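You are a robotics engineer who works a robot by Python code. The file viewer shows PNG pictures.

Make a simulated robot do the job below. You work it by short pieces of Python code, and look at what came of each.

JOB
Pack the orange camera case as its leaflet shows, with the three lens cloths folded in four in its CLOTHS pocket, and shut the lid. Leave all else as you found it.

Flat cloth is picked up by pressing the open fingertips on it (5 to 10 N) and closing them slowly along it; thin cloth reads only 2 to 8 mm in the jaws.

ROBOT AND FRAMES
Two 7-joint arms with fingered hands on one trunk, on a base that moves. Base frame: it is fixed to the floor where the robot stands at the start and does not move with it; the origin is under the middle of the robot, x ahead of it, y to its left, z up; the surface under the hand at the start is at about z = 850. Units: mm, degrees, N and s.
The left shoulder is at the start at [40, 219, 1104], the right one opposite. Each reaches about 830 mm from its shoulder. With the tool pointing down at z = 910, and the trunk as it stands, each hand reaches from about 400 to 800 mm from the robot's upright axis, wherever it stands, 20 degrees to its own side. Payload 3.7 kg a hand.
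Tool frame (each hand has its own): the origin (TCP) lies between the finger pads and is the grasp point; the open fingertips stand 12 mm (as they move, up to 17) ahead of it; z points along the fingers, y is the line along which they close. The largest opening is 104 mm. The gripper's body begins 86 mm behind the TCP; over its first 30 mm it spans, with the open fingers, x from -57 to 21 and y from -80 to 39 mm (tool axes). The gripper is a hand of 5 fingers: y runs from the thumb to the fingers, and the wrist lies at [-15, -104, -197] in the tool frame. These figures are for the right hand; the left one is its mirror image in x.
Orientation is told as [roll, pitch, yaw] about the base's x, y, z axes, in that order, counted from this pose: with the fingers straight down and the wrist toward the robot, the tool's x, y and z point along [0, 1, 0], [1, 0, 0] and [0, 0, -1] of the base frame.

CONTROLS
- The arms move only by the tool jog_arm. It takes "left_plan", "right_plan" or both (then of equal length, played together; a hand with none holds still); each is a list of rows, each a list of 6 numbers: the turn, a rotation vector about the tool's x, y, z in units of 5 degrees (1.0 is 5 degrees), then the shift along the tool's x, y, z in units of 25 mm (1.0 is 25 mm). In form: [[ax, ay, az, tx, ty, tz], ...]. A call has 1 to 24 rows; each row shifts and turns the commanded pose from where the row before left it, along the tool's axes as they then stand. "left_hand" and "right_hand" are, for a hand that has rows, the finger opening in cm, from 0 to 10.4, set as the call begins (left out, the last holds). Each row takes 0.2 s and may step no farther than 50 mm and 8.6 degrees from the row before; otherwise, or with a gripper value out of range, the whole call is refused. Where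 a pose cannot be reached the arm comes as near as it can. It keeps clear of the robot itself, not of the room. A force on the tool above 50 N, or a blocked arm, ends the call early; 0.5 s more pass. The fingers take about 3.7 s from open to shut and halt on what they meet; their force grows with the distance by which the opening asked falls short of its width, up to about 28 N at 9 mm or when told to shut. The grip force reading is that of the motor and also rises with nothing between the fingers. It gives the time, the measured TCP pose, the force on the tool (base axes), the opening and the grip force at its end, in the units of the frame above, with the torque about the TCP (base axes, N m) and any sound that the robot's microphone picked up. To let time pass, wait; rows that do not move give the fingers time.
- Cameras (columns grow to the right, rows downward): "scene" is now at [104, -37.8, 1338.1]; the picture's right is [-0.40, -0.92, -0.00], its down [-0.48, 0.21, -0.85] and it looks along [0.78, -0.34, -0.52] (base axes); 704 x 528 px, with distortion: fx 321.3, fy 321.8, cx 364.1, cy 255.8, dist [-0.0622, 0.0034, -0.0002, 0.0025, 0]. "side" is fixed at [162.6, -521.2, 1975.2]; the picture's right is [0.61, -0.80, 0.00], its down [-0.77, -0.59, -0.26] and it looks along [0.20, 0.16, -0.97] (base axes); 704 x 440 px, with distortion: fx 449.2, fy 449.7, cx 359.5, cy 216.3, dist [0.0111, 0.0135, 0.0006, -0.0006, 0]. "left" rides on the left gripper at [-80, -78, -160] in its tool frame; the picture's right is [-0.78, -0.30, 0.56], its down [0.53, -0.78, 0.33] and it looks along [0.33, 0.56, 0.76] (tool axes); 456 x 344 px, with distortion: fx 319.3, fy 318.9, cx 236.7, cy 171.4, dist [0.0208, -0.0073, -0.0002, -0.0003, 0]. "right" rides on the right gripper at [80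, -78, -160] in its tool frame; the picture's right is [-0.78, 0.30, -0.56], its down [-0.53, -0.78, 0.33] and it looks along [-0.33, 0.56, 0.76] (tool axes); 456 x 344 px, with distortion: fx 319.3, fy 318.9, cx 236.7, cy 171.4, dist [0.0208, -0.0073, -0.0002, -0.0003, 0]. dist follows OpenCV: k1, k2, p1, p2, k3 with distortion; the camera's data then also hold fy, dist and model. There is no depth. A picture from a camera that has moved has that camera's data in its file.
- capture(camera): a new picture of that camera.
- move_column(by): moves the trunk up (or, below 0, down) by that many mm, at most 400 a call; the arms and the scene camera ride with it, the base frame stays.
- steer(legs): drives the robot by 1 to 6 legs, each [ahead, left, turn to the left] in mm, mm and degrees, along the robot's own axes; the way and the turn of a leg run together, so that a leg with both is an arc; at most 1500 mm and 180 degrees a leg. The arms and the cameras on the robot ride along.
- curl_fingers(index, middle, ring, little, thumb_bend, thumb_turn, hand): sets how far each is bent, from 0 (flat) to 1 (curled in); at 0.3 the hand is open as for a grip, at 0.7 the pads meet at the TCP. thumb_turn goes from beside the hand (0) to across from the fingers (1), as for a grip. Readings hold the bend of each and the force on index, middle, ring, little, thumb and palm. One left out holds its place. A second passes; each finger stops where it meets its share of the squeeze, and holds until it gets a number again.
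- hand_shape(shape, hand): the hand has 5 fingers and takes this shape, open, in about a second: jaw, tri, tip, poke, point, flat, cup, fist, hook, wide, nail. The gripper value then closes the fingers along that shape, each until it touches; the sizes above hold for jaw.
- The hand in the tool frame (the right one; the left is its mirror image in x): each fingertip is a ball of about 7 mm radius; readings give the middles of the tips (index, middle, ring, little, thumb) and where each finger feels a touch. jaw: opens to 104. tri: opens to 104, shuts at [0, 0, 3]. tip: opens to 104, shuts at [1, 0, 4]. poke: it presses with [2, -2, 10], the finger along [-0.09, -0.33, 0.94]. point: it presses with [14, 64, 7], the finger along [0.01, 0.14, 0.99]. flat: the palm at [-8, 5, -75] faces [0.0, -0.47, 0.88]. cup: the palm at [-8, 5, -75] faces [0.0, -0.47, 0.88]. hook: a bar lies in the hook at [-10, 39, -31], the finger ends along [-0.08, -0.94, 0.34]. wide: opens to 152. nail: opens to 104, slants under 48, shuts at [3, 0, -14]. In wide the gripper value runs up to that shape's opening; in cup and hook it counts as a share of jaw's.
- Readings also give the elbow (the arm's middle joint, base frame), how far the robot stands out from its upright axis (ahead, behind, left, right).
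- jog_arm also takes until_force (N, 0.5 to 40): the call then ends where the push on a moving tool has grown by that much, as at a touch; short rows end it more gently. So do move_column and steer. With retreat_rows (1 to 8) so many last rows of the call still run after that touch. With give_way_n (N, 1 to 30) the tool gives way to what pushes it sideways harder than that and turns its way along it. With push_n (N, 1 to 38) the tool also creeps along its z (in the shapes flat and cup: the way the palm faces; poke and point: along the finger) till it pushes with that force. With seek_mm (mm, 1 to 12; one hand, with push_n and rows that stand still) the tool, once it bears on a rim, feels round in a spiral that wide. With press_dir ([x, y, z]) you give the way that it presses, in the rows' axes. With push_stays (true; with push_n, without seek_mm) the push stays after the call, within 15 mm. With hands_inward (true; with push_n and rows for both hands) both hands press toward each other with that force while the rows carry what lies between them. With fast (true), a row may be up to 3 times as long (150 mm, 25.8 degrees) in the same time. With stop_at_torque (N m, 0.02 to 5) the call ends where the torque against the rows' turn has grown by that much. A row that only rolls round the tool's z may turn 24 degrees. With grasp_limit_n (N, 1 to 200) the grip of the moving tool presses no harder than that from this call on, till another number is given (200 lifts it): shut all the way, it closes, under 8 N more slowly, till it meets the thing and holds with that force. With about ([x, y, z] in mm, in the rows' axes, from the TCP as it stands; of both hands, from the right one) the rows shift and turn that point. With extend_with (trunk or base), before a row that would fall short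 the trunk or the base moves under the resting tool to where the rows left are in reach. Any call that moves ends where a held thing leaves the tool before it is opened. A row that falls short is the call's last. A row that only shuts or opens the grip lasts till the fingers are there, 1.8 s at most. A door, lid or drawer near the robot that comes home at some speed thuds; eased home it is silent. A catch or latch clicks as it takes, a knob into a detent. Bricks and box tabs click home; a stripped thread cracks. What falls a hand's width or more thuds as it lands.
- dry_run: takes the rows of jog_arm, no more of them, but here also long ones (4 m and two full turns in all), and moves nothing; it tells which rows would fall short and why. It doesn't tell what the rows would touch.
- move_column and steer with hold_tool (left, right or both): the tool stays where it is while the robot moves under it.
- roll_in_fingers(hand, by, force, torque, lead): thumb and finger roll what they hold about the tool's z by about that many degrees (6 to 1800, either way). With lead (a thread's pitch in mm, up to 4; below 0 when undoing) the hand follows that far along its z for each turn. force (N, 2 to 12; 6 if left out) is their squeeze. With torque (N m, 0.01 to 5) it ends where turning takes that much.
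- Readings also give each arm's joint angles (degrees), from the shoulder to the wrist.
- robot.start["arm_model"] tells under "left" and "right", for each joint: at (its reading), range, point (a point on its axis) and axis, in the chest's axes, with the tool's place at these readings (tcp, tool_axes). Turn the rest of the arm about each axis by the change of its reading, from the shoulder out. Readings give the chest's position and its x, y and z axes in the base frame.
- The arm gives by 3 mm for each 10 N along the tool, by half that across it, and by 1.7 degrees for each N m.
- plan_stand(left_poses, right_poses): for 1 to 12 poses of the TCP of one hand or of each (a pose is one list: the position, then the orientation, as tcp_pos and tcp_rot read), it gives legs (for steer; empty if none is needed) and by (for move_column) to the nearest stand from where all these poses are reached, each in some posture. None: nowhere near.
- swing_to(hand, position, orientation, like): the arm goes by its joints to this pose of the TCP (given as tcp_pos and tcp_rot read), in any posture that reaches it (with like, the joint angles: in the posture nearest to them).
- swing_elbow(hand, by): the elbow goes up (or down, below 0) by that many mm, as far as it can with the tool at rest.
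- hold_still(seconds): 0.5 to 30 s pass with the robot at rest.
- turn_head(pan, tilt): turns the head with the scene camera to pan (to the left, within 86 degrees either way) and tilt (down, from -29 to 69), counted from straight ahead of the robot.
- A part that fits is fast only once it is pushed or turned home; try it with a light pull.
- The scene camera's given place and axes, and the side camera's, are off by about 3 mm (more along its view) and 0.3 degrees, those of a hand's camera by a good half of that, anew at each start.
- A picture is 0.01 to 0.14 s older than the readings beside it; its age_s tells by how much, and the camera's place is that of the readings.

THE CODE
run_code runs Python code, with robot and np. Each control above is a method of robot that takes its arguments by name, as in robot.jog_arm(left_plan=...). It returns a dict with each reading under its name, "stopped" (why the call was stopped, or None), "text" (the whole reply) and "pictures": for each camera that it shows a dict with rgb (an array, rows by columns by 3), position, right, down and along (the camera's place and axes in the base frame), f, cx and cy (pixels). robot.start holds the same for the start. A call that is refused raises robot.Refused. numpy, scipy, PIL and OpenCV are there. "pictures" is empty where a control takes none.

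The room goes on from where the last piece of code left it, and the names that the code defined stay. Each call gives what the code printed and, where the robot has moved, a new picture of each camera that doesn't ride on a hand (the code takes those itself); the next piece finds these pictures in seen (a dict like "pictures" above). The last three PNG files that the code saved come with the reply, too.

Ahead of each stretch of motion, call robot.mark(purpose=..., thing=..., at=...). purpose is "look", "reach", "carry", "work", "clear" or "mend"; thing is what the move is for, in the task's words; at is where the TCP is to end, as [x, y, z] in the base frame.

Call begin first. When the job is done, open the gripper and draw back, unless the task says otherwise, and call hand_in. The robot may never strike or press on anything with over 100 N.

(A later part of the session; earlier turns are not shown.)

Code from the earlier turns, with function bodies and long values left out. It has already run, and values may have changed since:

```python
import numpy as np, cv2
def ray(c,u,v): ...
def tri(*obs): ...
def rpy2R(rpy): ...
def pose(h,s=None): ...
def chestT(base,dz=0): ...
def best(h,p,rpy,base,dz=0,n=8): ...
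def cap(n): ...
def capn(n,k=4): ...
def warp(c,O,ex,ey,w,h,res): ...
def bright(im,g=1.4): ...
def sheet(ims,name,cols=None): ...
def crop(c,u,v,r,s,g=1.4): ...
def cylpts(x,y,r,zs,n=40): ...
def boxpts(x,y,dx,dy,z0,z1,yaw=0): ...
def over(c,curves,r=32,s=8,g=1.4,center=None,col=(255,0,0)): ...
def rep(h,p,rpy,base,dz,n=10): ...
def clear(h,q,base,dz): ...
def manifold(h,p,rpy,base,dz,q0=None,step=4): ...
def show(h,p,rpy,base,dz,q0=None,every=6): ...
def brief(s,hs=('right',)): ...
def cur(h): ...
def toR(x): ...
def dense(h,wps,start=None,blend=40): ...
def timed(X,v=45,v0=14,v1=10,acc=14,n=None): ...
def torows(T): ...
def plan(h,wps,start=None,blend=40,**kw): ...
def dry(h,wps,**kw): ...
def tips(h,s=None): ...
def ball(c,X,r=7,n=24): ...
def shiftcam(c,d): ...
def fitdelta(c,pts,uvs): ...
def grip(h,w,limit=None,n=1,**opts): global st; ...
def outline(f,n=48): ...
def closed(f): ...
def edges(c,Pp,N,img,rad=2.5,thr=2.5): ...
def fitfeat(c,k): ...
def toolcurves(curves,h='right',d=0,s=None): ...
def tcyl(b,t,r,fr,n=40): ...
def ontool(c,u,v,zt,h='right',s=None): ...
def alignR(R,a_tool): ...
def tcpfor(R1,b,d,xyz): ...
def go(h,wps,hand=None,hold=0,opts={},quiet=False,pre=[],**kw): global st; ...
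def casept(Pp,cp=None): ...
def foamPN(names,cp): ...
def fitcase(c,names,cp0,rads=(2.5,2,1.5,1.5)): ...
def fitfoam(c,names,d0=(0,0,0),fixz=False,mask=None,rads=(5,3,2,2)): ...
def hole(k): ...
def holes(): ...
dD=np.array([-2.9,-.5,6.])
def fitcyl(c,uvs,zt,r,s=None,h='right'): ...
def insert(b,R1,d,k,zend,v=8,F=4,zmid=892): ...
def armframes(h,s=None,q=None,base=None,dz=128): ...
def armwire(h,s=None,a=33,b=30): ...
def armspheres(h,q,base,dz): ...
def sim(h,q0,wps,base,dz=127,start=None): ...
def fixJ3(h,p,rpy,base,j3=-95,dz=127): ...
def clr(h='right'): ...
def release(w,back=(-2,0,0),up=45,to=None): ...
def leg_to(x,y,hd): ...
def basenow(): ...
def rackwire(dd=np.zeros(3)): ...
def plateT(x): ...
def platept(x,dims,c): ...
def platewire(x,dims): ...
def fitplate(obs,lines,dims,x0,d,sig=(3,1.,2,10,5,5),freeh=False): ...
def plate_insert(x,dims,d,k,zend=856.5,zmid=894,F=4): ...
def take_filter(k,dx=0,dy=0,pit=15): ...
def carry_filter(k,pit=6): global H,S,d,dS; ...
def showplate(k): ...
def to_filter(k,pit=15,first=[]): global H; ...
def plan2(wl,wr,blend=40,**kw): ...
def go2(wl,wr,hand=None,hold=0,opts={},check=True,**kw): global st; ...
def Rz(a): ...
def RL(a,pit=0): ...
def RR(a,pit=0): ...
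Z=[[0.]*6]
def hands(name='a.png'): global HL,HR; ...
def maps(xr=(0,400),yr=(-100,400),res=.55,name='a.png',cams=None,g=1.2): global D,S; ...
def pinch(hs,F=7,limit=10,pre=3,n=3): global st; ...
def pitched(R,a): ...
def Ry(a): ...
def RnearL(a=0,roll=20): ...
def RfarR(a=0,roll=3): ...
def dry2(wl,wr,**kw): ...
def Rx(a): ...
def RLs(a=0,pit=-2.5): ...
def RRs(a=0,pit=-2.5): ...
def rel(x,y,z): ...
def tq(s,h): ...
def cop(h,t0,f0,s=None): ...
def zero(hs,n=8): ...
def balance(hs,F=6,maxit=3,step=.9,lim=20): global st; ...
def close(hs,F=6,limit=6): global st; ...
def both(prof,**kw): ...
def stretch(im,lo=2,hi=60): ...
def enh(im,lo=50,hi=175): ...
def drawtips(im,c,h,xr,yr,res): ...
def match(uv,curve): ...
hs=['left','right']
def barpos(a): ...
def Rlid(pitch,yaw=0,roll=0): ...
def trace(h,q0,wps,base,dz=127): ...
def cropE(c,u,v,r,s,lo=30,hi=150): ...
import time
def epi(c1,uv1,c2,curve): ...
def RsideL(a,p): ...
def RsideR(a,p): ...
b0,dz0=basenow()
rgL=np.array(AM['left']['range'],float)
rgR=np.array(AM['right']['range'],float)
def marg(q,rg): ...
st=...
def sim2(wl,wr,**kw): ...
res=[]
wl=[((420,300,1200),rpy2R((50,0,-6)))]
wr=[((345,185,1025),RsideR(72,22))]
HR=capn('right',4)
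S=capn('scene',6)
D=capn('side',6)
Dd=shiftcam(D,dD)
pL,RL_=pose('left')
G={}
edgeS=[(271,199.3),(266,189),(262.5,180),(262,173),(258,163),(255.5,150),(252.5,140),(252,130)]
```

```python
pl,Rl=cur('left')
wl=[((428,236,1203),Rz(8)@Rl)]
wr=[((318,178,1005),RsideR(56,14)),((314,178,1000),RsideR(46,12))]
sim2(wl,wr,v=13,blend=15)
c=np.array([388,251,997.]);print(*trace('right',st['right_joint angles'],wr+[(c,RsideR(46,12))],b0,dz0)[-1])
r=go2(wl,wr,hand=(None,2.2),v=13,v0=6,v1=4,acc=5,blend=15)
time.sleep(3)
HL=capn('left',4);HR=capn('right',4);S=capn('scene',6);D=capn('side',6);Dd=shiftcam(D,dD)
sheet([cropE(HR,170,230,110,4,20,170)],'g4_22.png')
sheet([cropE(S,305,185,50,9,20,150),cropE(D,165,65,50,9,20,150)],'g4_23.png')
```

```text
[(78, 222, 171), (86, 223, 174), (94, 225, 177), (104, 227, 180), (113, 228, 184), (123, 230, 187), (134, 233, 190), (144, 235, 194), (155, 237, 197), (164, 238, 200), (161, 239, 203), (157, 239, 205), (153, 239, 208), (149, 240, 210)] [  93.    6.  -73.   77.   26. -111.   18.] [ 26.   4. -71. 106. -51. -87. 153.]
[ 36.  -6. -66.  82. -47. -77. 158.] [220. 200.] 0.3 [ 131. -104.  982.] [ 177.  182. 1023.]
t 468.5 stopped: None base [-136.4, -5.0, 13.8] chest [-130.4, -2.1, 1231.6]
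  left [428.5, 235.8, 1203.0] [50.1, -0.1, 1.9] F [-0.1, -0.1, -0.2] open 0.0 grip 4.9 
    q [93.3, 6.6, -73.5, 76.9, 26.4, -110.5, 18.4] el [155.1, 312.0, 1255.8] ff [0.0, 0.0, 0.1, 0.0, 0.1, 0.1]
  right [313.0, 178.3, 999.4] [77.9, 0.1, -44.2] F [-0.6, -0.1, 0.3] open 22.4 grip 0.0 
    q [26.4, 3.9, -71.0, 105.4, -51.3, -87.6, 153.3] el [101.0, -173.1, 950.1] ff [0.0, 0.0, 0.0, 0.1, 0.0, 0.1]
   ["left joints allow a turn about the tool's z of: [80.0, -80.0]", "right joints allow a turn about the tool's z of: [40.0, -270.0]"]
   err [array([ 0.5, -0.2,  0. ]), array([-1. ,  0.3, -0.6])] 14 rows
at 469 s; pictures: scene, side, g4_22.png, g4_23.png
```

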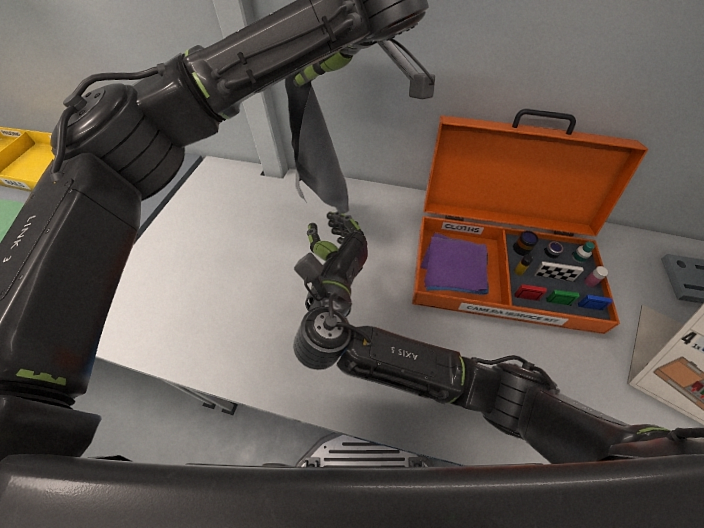

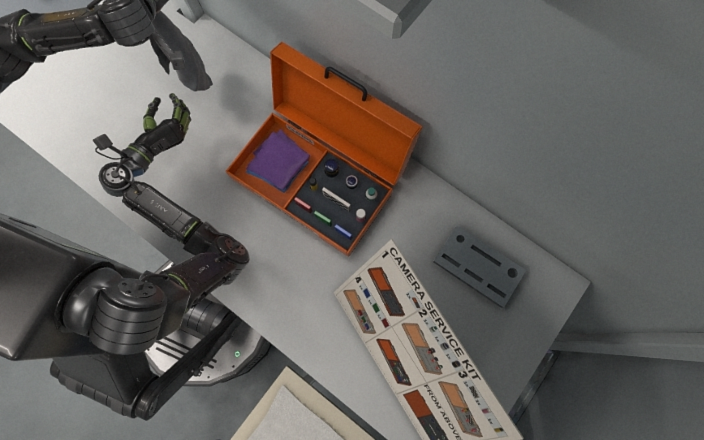

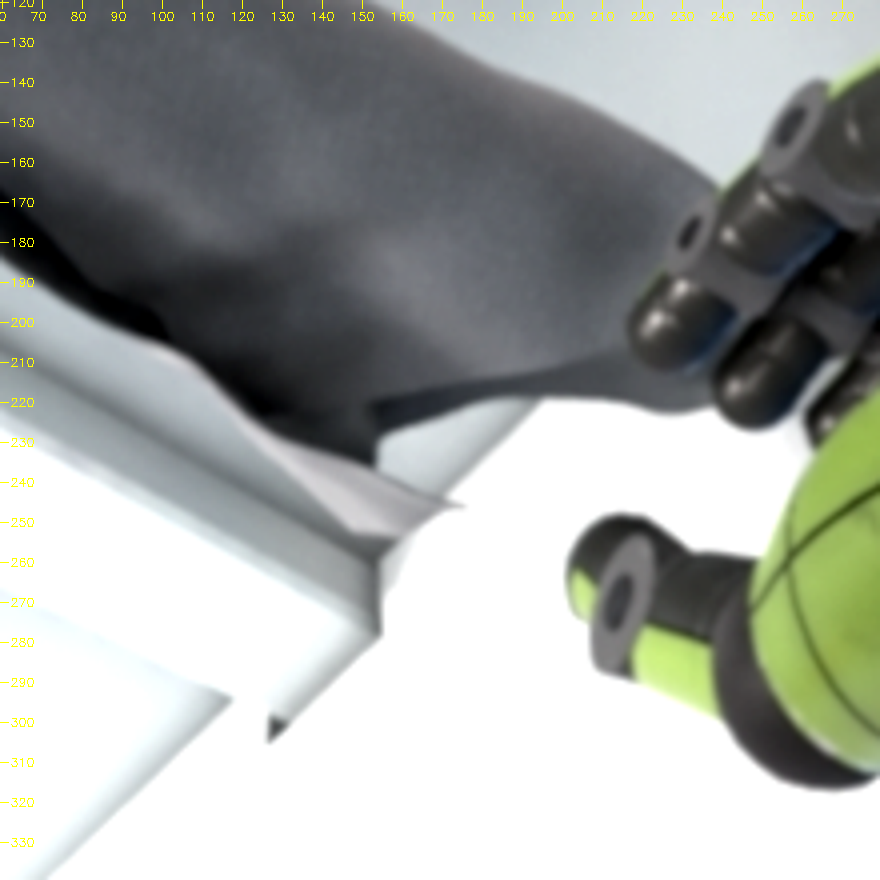

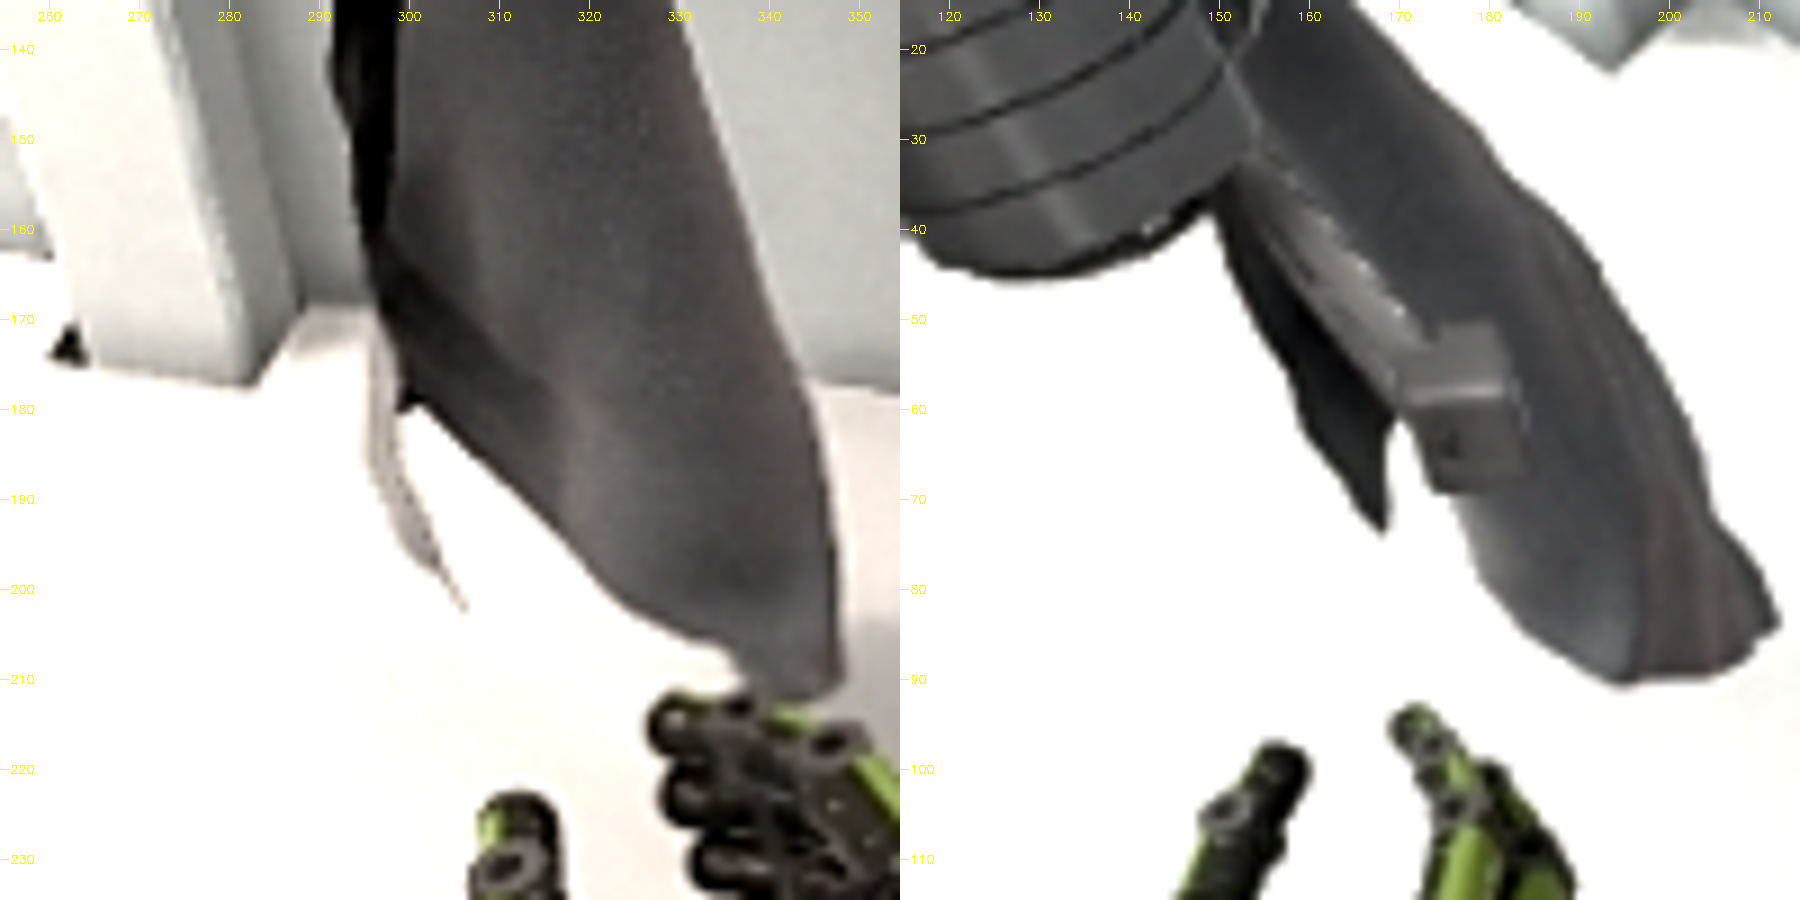

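```python
p,R=pose('right')
for nm,o in {'tip':[(S,306.3,202.5),(Dd,168,74),(HR,176,246)],'tipDH':[(Dd,168,74),(HR,176,246)],'bot':[(S,301,197),(HR,152,252.5)],'knee1':[(S,323,201),(Dd,179,79)],'tcp':[(S,312,226.5),(Dd,157,100.5)]}.items():
    X,e=tri(*o);print(nm,X.round(1),e,'tool',(R.T@(X-p)).round(1))
print('thumb told',tips('right')[4])
edgeD=[(168,74),(163,68),(159,62),(157,56),(152,47),(149.5,38)]
for uv in [(150,236),(128,228),(105,208)]:
    X,e=epi(HR,uv,Dd,edgeD);print('edge',X,e,(R.T@(X-p)).round(1))
TS=[(302,180),(310,188),(317,195),(323,201),(334,206)]
for uv in [(155,221),(180,214),(205,209)]:
    X,e=epi(HR,uv,S,TS);print('Tedge',X,e,(R.T@(X-p)).round(1))
```

```text
tip [373.4 237.5 983.2] [1.8, 3.2, 4.9] tool [ 1.9  2.  86. ]
tipDH [372.9 236.  983.8] [4.0, 4.0] tool [ 2.2  2.7 84.6]
bot [381.2 252.8 988. ] [0.1, 0.1] tool [ 10.   -3.  101.1]
knee1 [378.4 205.4 990.3] [0.2, 0.2] tool [ 4.8 28.  65.5]
tcp [ 301.1  198.8 1002.7] [0.7, 0.7] tool [  4.6 -22.9   5.6]
thumb told [301.5 193.5 998.9]
edge [ 371.6  236.8 1004.9] 0.1 [22.7  1.2 79.8]
edge [ 372.5  241.  1021.9] 0.2 [40.1 -1.1 79.8]
edge [ 374.   238.3 1044.8] 0.1 [62.3  1.8 74.1]
Tedge [396.3 235.4 999.2] 0.0 [20.6 19.9 96.8]
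Tedge [379.4 211.4 996.2] 0.0 [11.6 24.5 69.1]
Tedge [382.9 196.7 981.4] 0.0 [-4.6 37.3 64.3]
at 469 s; pictures: none, as the robot has not moved
```

```python
p,R=pose('right')
RA=RsideR(42,12)
w=[(p+R@np.array([18,-3,50]),RsideR(43,12)),(p+R@np.array([20,-1,91]),RA)]
dry('right',w)
go('right',w,v=14,v0=8,v1=4,blend=15)
HR=capn('right',4);S=capn('scene',4);D=capn('side',4)
sheet([cropE(HR,200,230,75,5,20,170),cropE(S,308,192,35,10,20,150),cropE(D,170,68,35,10,20,150)],'g4_24.png')
```

```text
4 rows: every row is in reach
right fingertips at the last pose, as now bent (base frame): [[394.0, 236.0, 1005.0], [391.0, 234.0, 988.0], [386.0, 228.0, 973.0], [376.0, 217.0, 960.0], [367.0, 262.0, 999.0]]
t 470.6 stopped: None base [-136.4, -5.0, 13.8] chest [-129.9, -1.3, 1230.1]
  right [377.8, 246.4, 1000.2] [78.0, 0.1, -47.8] F [-1.0, 0.0, 0.2] open 22.4 grip 0.1 
    q [41.1, -6.7, -73.7, 81.4, -42.1, -87.2, 163.3] el [147.9, -101.1, 999.0] ff [0.1, 0.0, 0.0, 0.0, 0.0, 0.0]
   ["right joints allow a turn about the tool's z of: [30.0, -230.0]"]
   err [0.6 0.6 0.3] 8 rows
at 471 s; pictures: scene, side
```

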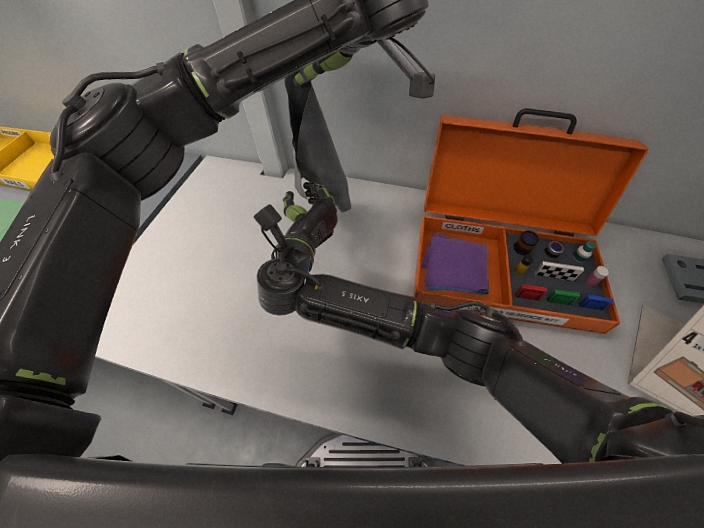

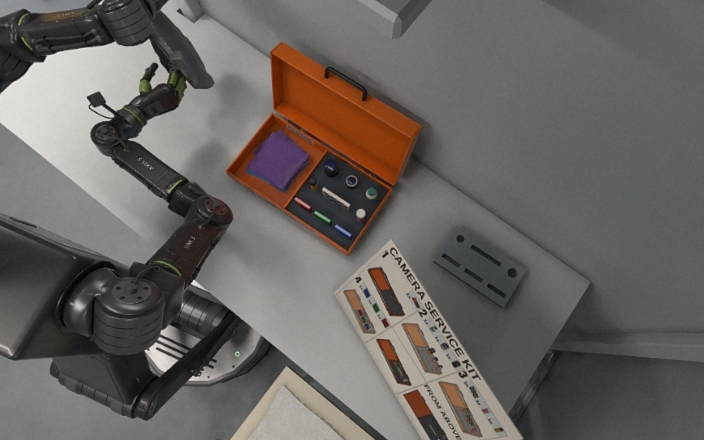

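View /workdir/runs/start0/g4_24.png

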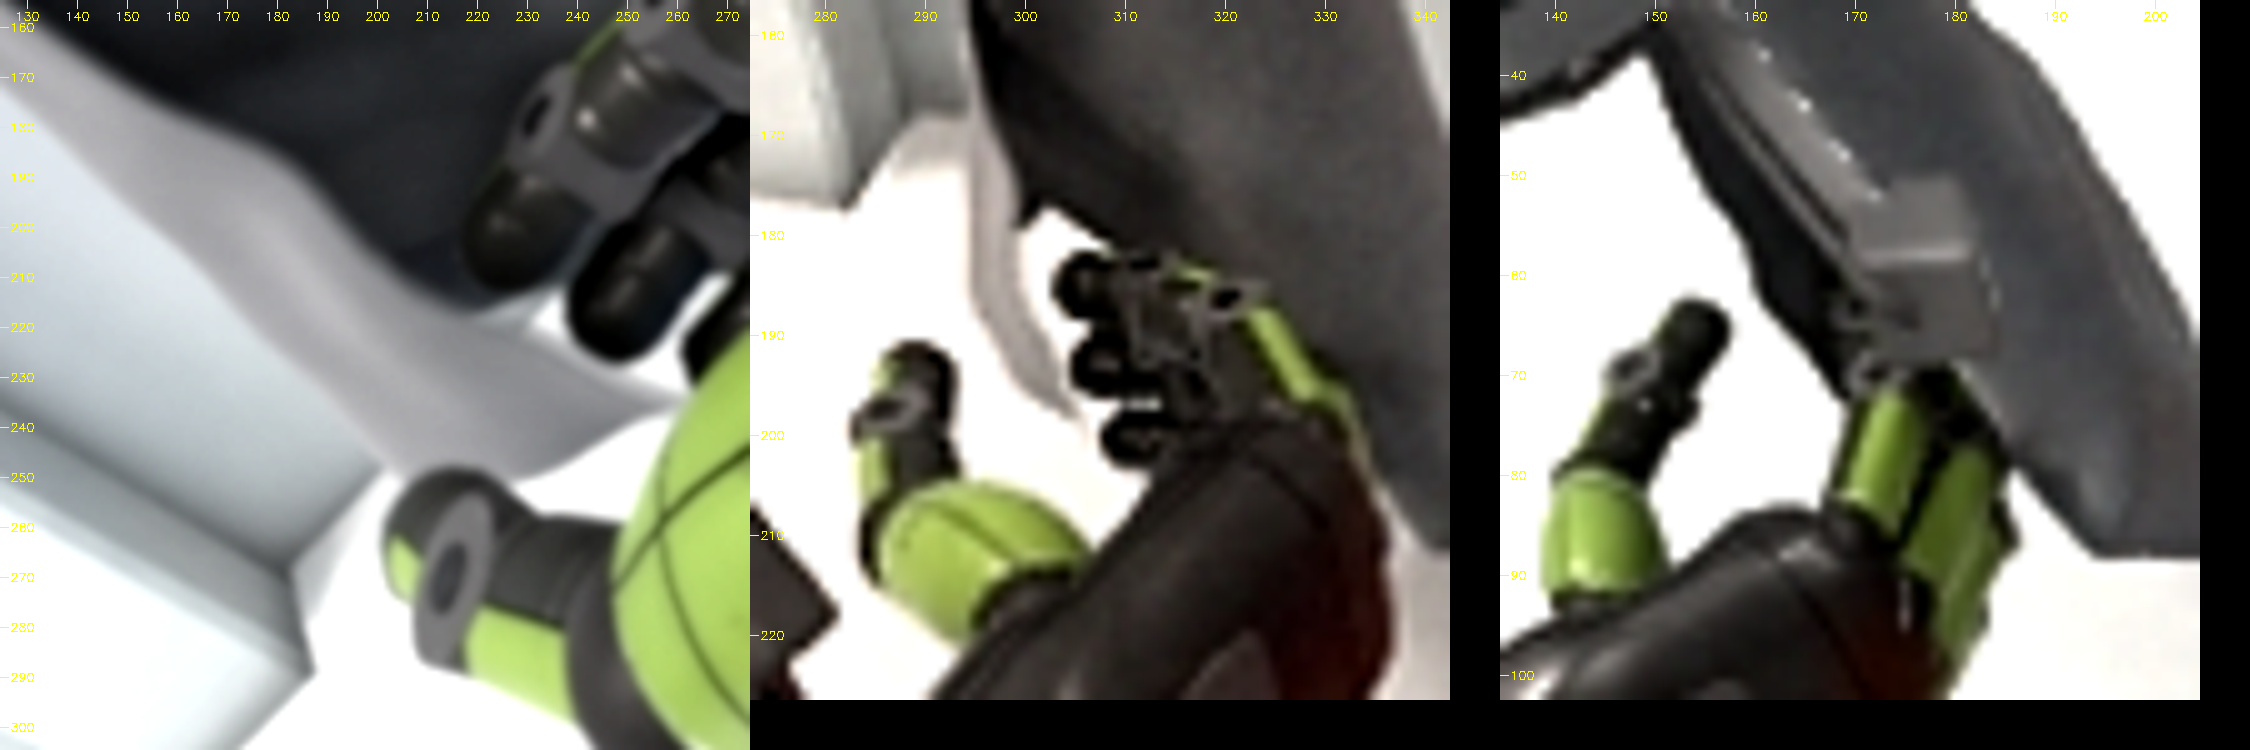

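```python
p,R=pose('right');Dd=shiftcam(D,dD)
def onplane_tool(c,u,v,y):
    o,d=ray(c,u,v);o=R.T@(o-p);d=R.T@d;return (o+d*(y-o[1])/d[1]).round(1)
edgeS=[(306.3,201),(303,195),(300,189),(298.5,183),(299,178),(297,170),(295,160)]
for uv in [(261,236),(235,225),(212,216),(185,187),(155,175)]:
    X,e=epi(HR,uv,S,edgeS);print(uv,(R.T@(X-p)).round(1),e,[onplane_tool(HR,*uv,y) for y in (0,4)])
print([onplane_tool(HR,228,250,y) for y in (-3,1)])
```

```text
(261, 236) [-11.6   0.8 -14.5] 2.0 [array([-12.3,   0. , -16.9]), array([-17.1,   4. ,  -9.4])]
(235, 225) [  6.3  -3.1 -17.5] 0.2 [array([  3.1,   0. , -11.6]), array([-0.8,  4. , -3.9])]
(212, 216) [ 21.1  -6.  -18.2] 0.0 [array([16.2,  0. , -6.2]), array([12.9,  4. ,  1.8])]
(185, 187) [ 45.7  -9.1 -35.4] 0.0 [array([ 41.1,   0. , -18.5]), array([ 39.1,   4. , -11.1])]
(155, 175) [ 57.3  -2.5 -17.3] 0.0 [array([ 56.5,   0. , -12.4]), array([55.3,  4. , -4.7])]
[array([-13. ,  -3. ,  17.7]), array([-18. ,   1. ,  27.4])]
at 471 s; pictures: none, as the robot has not moved
```

```python
st=robot.jog_arm(right_plan=[[0,0,0,0,0,3/25]]+Z*4,right_hand=0,grasp_limit_n=5)
if st['right_grasp_force']<3: st=robot.hold_still(seconds=.8)
brief(st,hs);print(st['left_fingertips'],st['right_fingertips'])
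HR=capn('right',4);S=capn('scene',4)
sheet([cropE(HR,200,230,75,5,20,170),cropE(S,308,192,35,10,20,150)],'g4_25.png')
```

```text
t 472.7 stopped: None base [-136.4, -5.0, 13.8] chest [-130.0, -1.5, 1230.6]
  left [428.7, 236.1, 1202.7] [50.1, 0.0, 1.8] F [-0.2, -0.2, -0.2] open 0.0 grip 5.0 
    q [93.4, 6.6, -73.4, 77.0, 26.4, -110.6, 18.4] el [155.1, 313.0, 1255.9] ff [0.0, 0.0, 0.0, 0.1, 0.0, 0.0]
  right [379.6, 247.9, 999.8] [77.9, 0.1, -47.7] F [-0.7, 0.0, 0.5] open 0.0 grip 5.3 
    q [42.5, -6.6, -75.0, 80.7, -40.5, -87.6, 164.6] el [153.9, -100.0, 1003.9] ff [0.1, 0.0, 0.0, 0.0, 0.1, 0.0]
   ["right joints allow a turn about the tool's z of: [30.0, -230.0]"]
[[-6.1, 3.8, 5.0], [11.8, 0.0, 3.8], [27.3, -0.1, 0.6], [43.3, 2.5, -11.8], [0.1, -8.1, 3.9]] [[6.2, 0.1, 3.1], [-12.1, 1.8, 4.5], [-26.2, 0.4, -0.4], [-42.5, 1.8, -13.0], [-1.4, -11.8, 3.8]]
at 473 s; pictures: scene, side, g4_25.png
```

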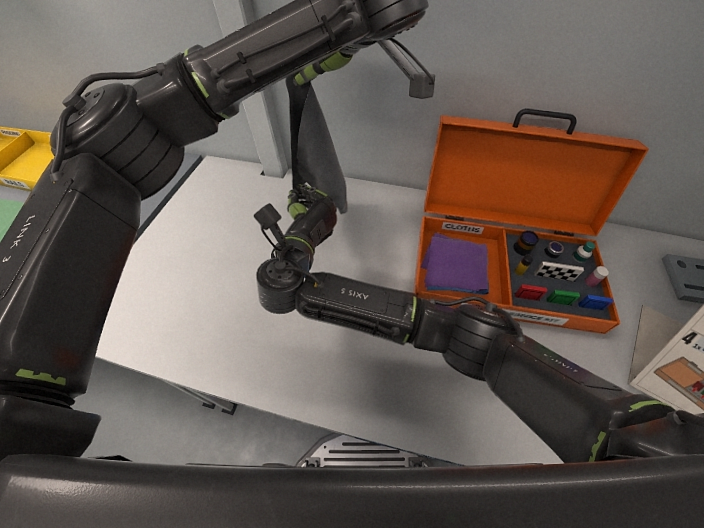

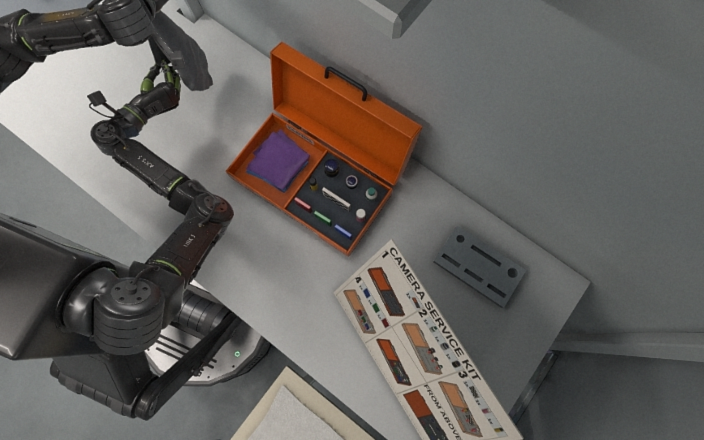

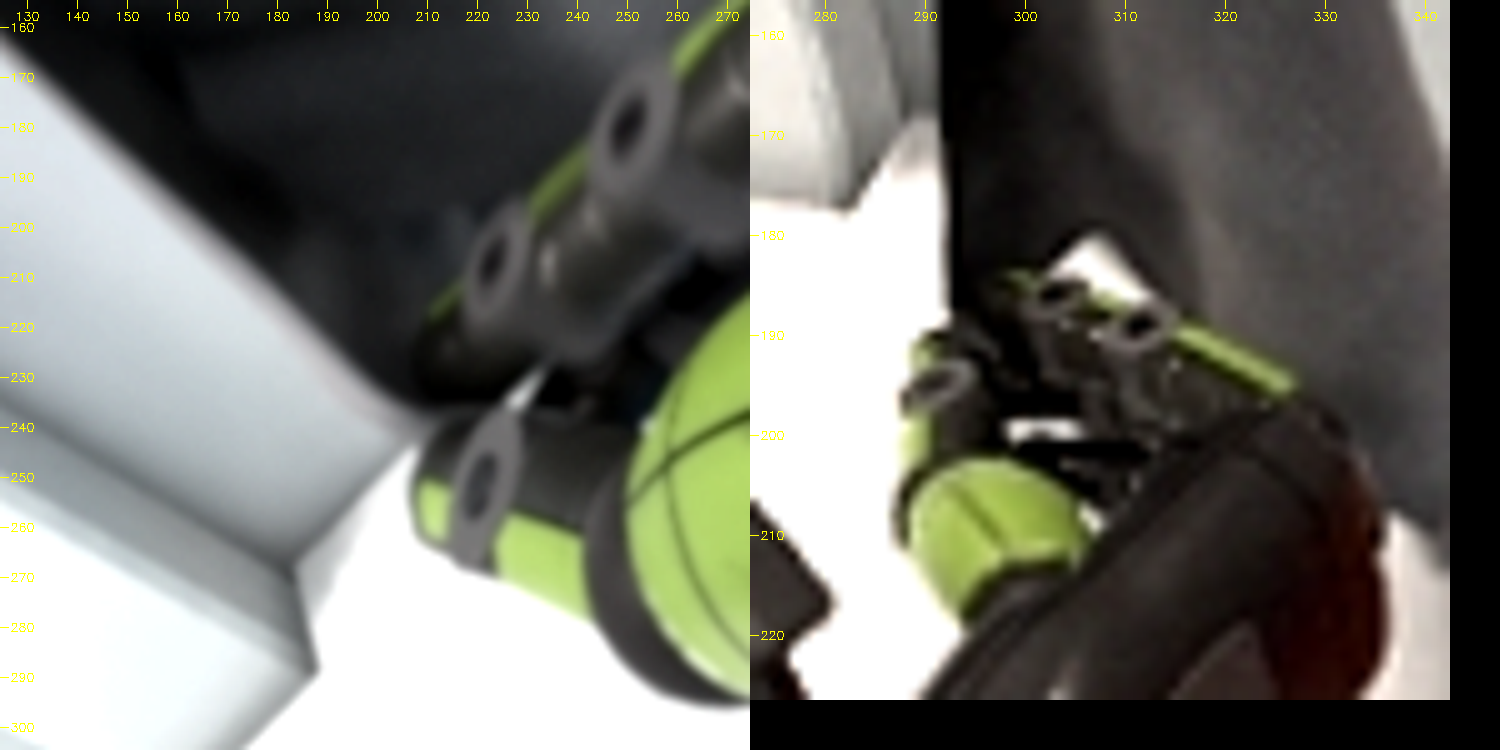

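```python
wl=[((440,292,1210),rpy2R((35,0,10))),((436,328,1185),rpy2R((12,0,22))),((422,338,1150),rpy2R((-5,0,32)))]
wr=[((348,215,1052),rpy2R((62,0,-32))),((358,172,1105),rpy2R((40,0,-14))),((385,142,1145),rpy2R((16,0,2)))]
sim2(wl,wr,v=28,blend=30);dry2(wl,wr,v=28,blend=30)
```

```text
[(106, 209, 209), (100, 204, 207), (95, 199, 206), (93, 196, 205), (94, 196, 204), (97, 197, 203), (96, 194, 199), (94, 190, 193), (92, 187, 188), (92, 186, 183), (93, 187, 178), (95, 189, 173), (92, 191, 168), (85, 190, 164), (78, 190, 160), (72, 191, 158), (67, 193, 156), (63, 197, 155), (62, 200, 155)] [  76.   26.  -44.   83.   38. -102.   51.] [  77.   12.  -54.   97.   41. -104.   79.]
18 every row is in reach
left fingertips at the last pose, as now bent (base frame): [[429.0, 334.0, 1146.0], [416.0, 347.0, 1146.0], [407.0, 361.0, 1148.0], [401.0, 376.0, 1159.0], [415.0, 333.0, 1147.0]]
right fingertips at the last pose, as now bent (base frame): [[386.0, 149.0, 1143.0], [386.0, 133.0, 1137.0], [385.0, 116.0, 1137.0], [388.0, 97.0, 1145.0], [373.0, 142.0, 1141.0]]
at 475 s; pictures: scene, side
```

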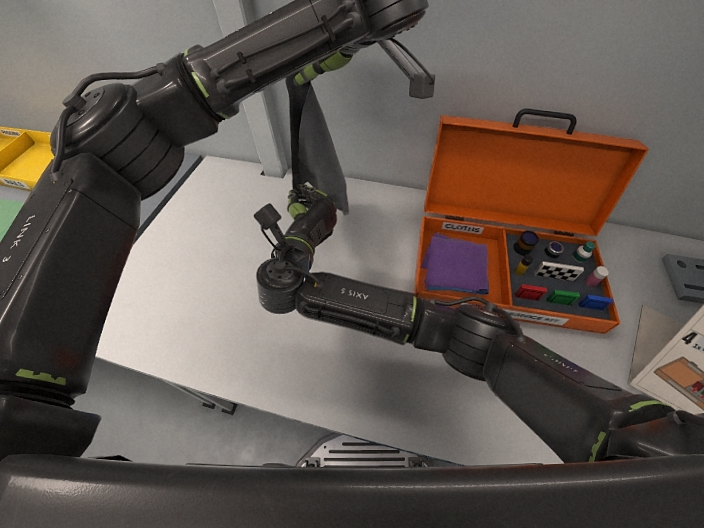

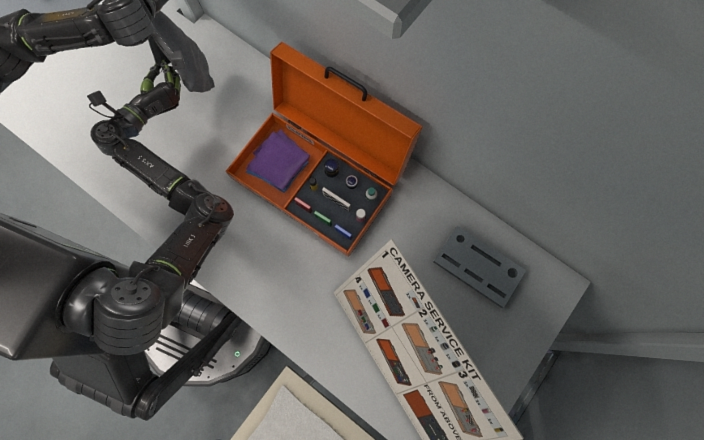

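```python
robot.mark(purpose='work',thing='grey lens cloth (spread)',at=[385,142,1145])
r=go2(wl,wr,v=28,v0=8,v1=6,acc=8,blend=30)
print(st['left_fingertips'],st['right_fingertips'])
time.sleep(2)
hands('g5_0.png');S=capn('scene',6);D=capn('side',6);Dd=shiftcam(D,dD)
sheet([cropE(S,310,165,95,5,20,150),cropE(D,165,60,75,6,20,150)],'g5_1.png')
```

```text
t 479.3 stopped: None base [-136.4, -5.0, 13.8] chest [-129.6, -1.2, 1229.5]
  left [421.5, 338.3, 1150.4] [-5.1, 0.2, 31.9] F [0.0, -0.2, 0.2] open 0.0 grip 5.0 
    q [76.5, 26.4, -43.3, 83.2, 38.3, -102.2, 50.6] el [97.9, 412.8, 1176.0] ff [0.1, 0.1, 0.1, 0.0, 0.0, 0.0]
  right [384.2, 142.0, 1145.1] [16.0, -0.1, 1.7] F [-0.3, -0.2, 0.3] open 0.0 grip 5.7 
    q [79.2, 12.8, -56.9, 97.4, 43.3, -102.9, 81.6] el [271.0, -184.1, 1182.0] ff [0.0, 0.0, 0.0, 0.0, 0.0, 0.1]
   ["left joints allow a turn about the tool's z of: [100.0, -80.0]", "right joints allow a turn about the tool's z of: [100.0, -160.0]"]
   err [array([-0.5,  0.3,  0.4]), array([-0.8,  0. ,  0.1])] 19 rows
[[-6.1, 3.8, 5.0], [11.8, 0.0, 3.8], [27.3, -0.1, 0.6], [43.3, 2.5, -11.8], [0.3, -7.1, 4.1]] [[6.0, 1.9, 3.6], [-10.8, 1.2, 5.1], [-26.2, 0.4, -0.4], [-42.5, 1.8, -13.0], [-0.9, -9.8, 3.0]]
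at 480 s; pictures: scene, side, g5_0.png, g5_1.png
```

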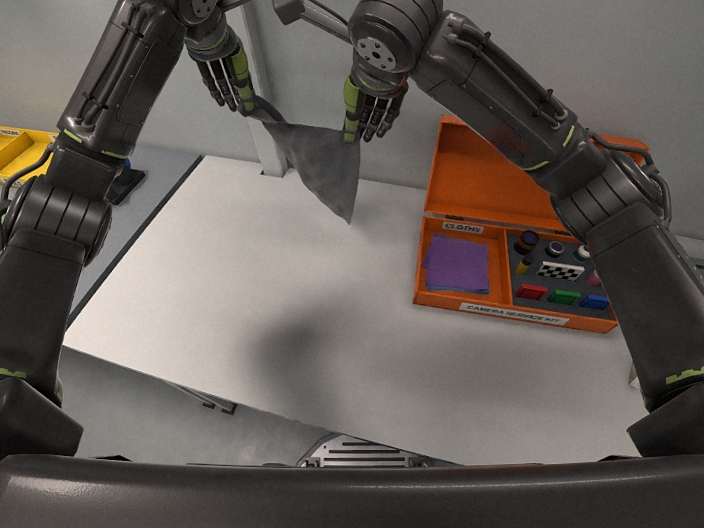

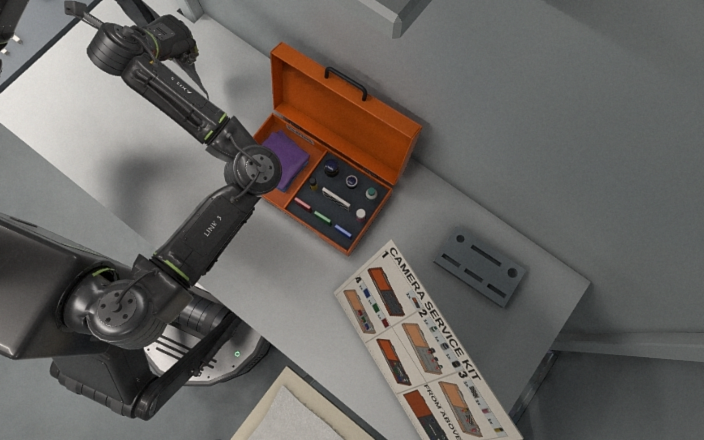

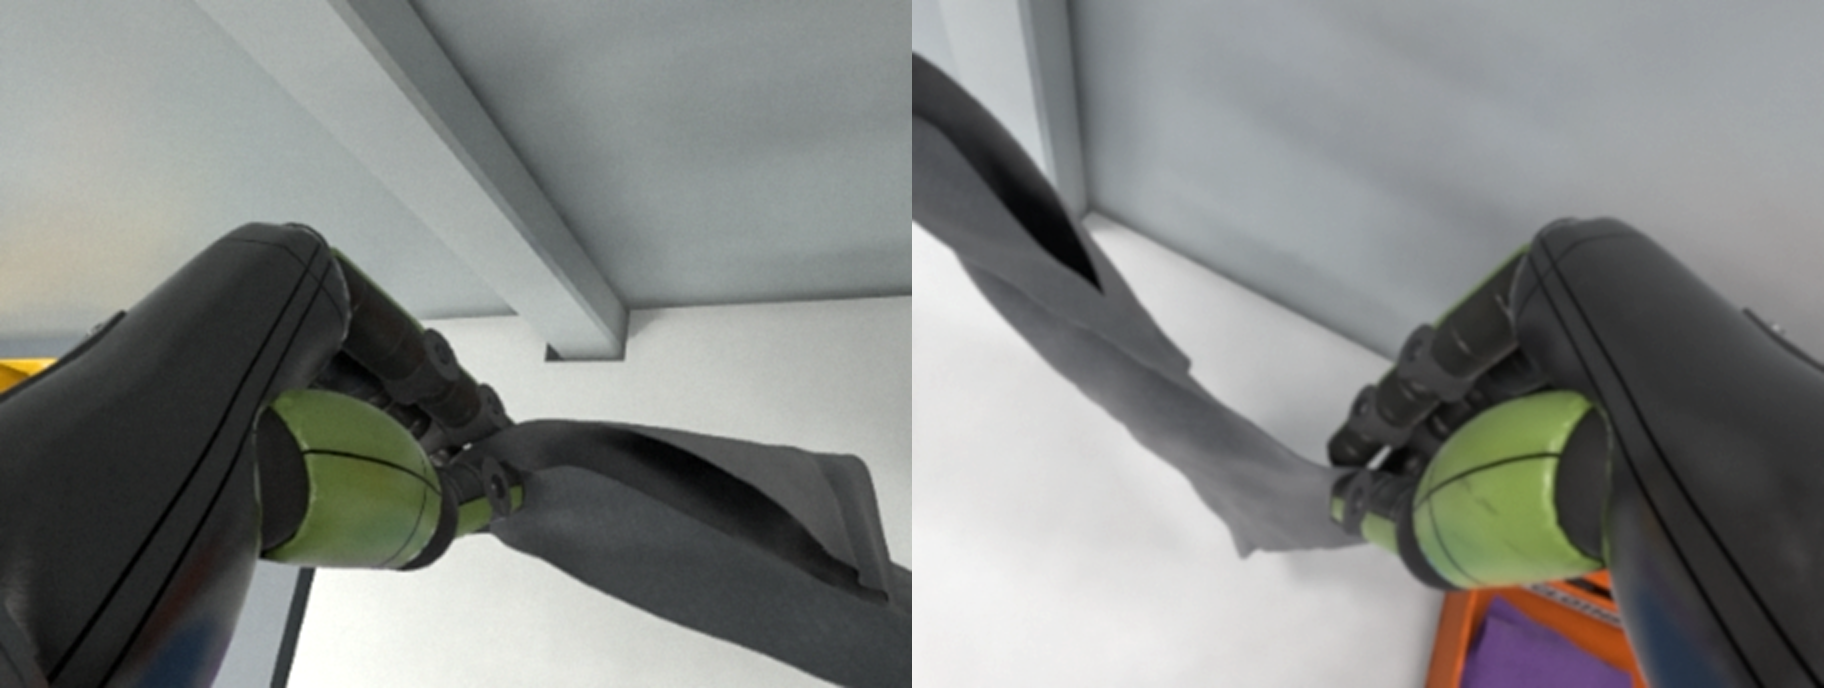

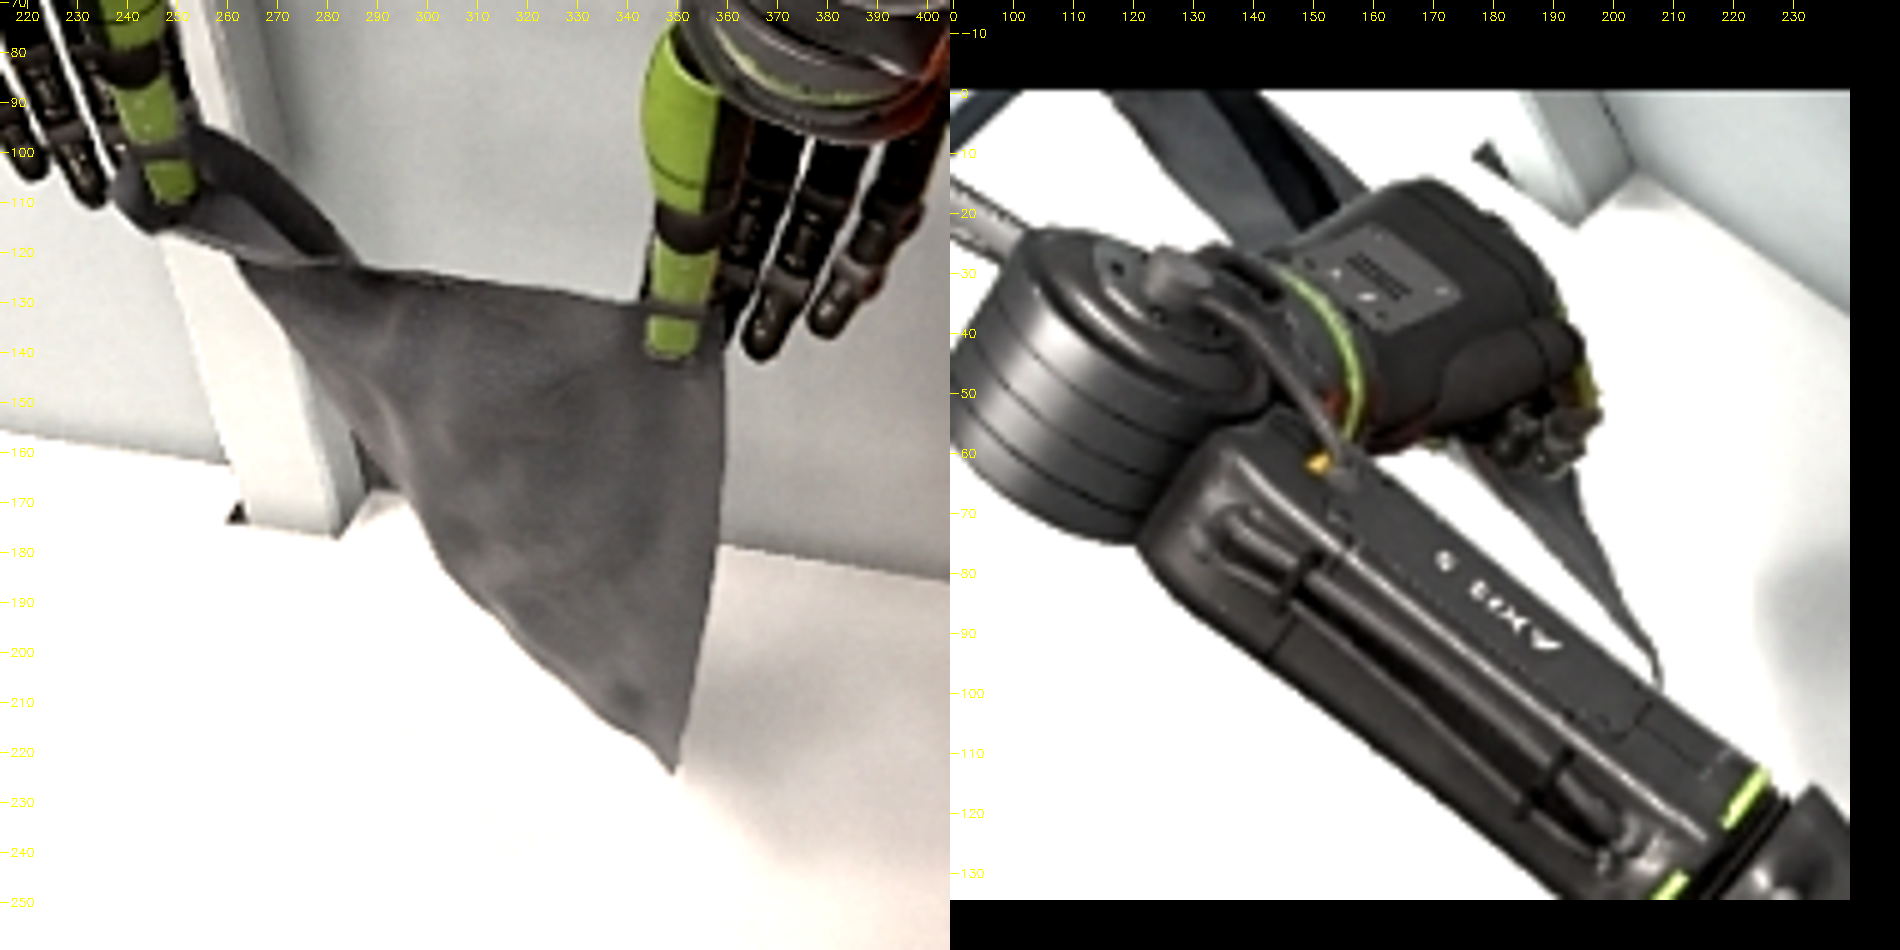

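```python
for roll,yaw,y in ((0,25,150),(-15,25,150),(-30,25,130),(-30,40,130),(-45,30,110)):
    print(roll,yaw,y,*trace('right',st['right_joint angles'],[((400,y,1210),rpy2R((roll,0,yaw)))],b0,dz0)[-1])
wl=[((405,318,1090),rpy2R((-18,0,15))),((372,250,1030),rpy2R((-35,0,0)))]
wr=[((395,140,1185),rpy2R((-5,0,15))),((400,140,1210),rpy2R((-28,0,28)))]
sim2(wl,wr,v=24,blend=30);dry2(wl,wr,v=24,blend=30)
```

```text
0 25 150 [  92.    8.  -58.   81.   54. -100.   49.] [239. 160.] 0.1 [ 274. -154. 1252.] [ 312.   92. 1407.]
-15 25 150 [  97.    3.  -66.   76.   50. -105.   44.] [239. 160.] 0.1 [ 265. -125. 1278.] [ 290.  139. 1404.]
-30 25 130 [ 100.    1.  -73.   77.   47. -110.   39.] [239. 160.] 0.1 [ 259. -114. 1293.] [ 269.  163. 1388.]
-30 40 130 [  98.    7.  -71.   85.   49. -103.   30.] [239. 160.] 0.1 [ 268. -146. 1284.] [ 265.  129. 1388.]
-45 30 110 [ 102.    2.  -81.   82.   44. -112.   33.] [239. 160.] 0.1 [ 258. -118. 1301.] [ 245.  169. 1360.]
[(62, 200, 155), (56, 197, 159), (50, 195, 164), (47, 194, 169), (46, 195, 175), (49, 197, 181), (52, 200, 187), (54, 200, 192), (55, 198, 198), (57, 199, 203), (60, 200, 209), (64, 204, 214), (68, 209, 219), (72, 213, 222)] [ 45.  33. -28.  95.  67. -73.  30.] [ 100.    1.  -72.   76.   48. -108.   38.]
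13 every row is in reach
left fingertips at the last pose, as now bent (base frame): [[377.0, 242.0, 1029.0], [373.0, 257.0, 1020.0], [373.0, 272.0, 1014.0], [375.0, 292.0, 1015.0], [366.0, 247.0, 1026.0]]
right fingertips at the last pose, as now bent (base frame): [[400.0, 144.0, 1203.0], [407.0, 130.0, 1210.0], [411.0, 119.0, 1222.0], [417.0, 113.0, 1241.0], [392.0, 133.0, 1206.0]]
at 480 s; pictures: scene, side
```

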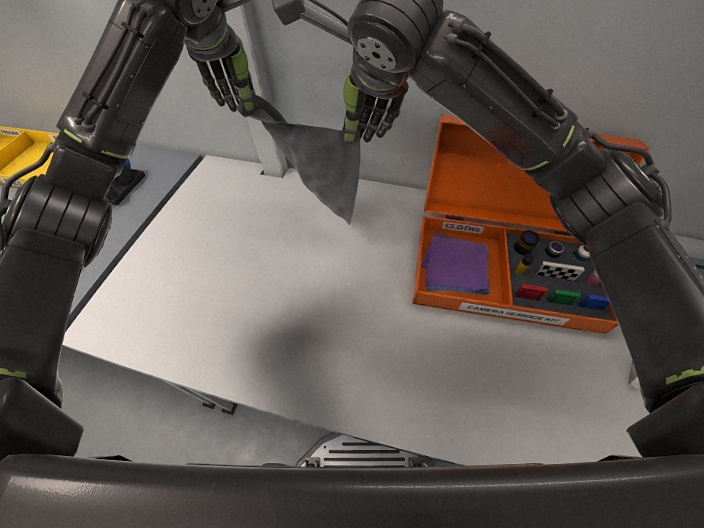

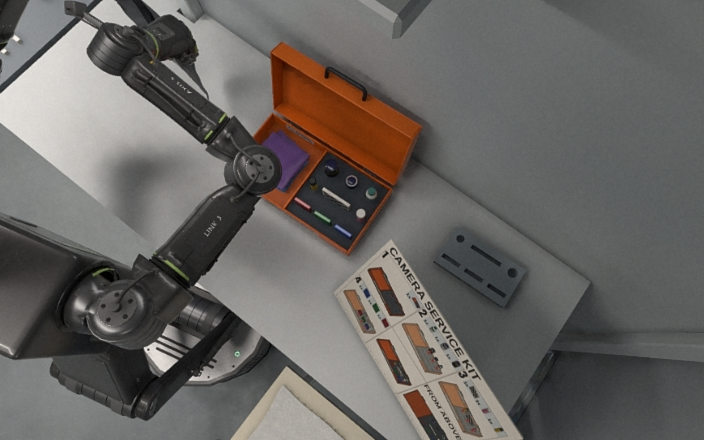

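```python
robot.mark(purpose='mend',thing='grey lens cloth (untwist the left corner)',at=[378,226,1028])
wl=[((405,312,1090),rpy2R((-20,0,15))),((378,226,1028),rpy2R((-45,0,4)))]
wr=[((395,140,1185),rpy2R((-5,0,15))),((400,140,1210),rpy2R((-25,0,28)))]
sim2(wl,wr,v=24,blend=30)
r=go2(wl,wr,v=24,v0=8,v1=6,acc=8,blend=30)
print(st['left_fingertips'],st['right_fingertips'])
time.sleep(1.5)
hands('g5_2.png');S=capn('scene',6);D=capn('side',6);Dd=shiftcam(D,dD)
sheet([cropE(S,330,165,95,5,20,150),cropE(D,175,60,75,6,20,150)],'g5_3.png')
```

```text
[(62, 200, 155), (55, 196, 159), (49, 192, 164), (46, 190, 169), (46, 190, 174), (49, 192, 179), (54, 193, 185), (57, 190, 191), (60, 188, 196), (64, 188, 201), (69, 190, 207), (76, 193, 212), (83, 198, 217), (89, 202, 220)] [ 40.  31. -25.  96.  68. -67.  35.] [  99.    2.  -70.   77.   49. -107.   39.]
t 483.0 stopped: None base [-136.4, -5.0, 13.8] chest [-130.2, -0.7, 1230.4]
  left [378.6, 226.2, 1029.5] [-45.2, 0.1, 4.3] F [0.2, -1.3, 4.0] open 0.0 grip 5.2 
    q [40.0, 30.6, -24.6, 95.8, 67.7, -67.7, 35.4] el [2.0, 415.1, 1030.0] ff [0.1, 0.0, 0.2, 0.0, 0.0, 0.0]
  right [400.0, 140.5, 1208.2] [-25.3, 0.1, 28.0] F [-0.4, 1.5, -3.8] open 0.0 grip 5.0 
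    q [106.4, 3.5, -80.8, 77.0, 59.2, -100.7, 44.0] el [253.1, -133.1, 1324.2] ff [0.0, 0.0, 0.0, 0.1, 0.0, 0.1]
   ["left joints allow a turn about the tool's z of: [100.0, -140.0]", "right joints allow a turn about the tool's z of: [60.0, -90.0]"]
   err [array([0.6, 0.2, 1.5]), array([-0. ,  0.5, -1.8])] 14 rows
[[-6.1, 3.8, 5.0], [12.0, 0.9, 4.1], [27.3, -0.1, 0.6], [43.3, 2.5, -11.8], [0.3, -7.1, 4.1]] [[6.0, 1.9, 3.6], [-10.7, -0.3, 4.7], [-26.2, 0.4, -0.4], [-42.5, 1.8, -13.0], [-0.4, -8.4, 3.9]]
at 486 s; pictures: scene, side, g5_2.png, g5_3.png
```

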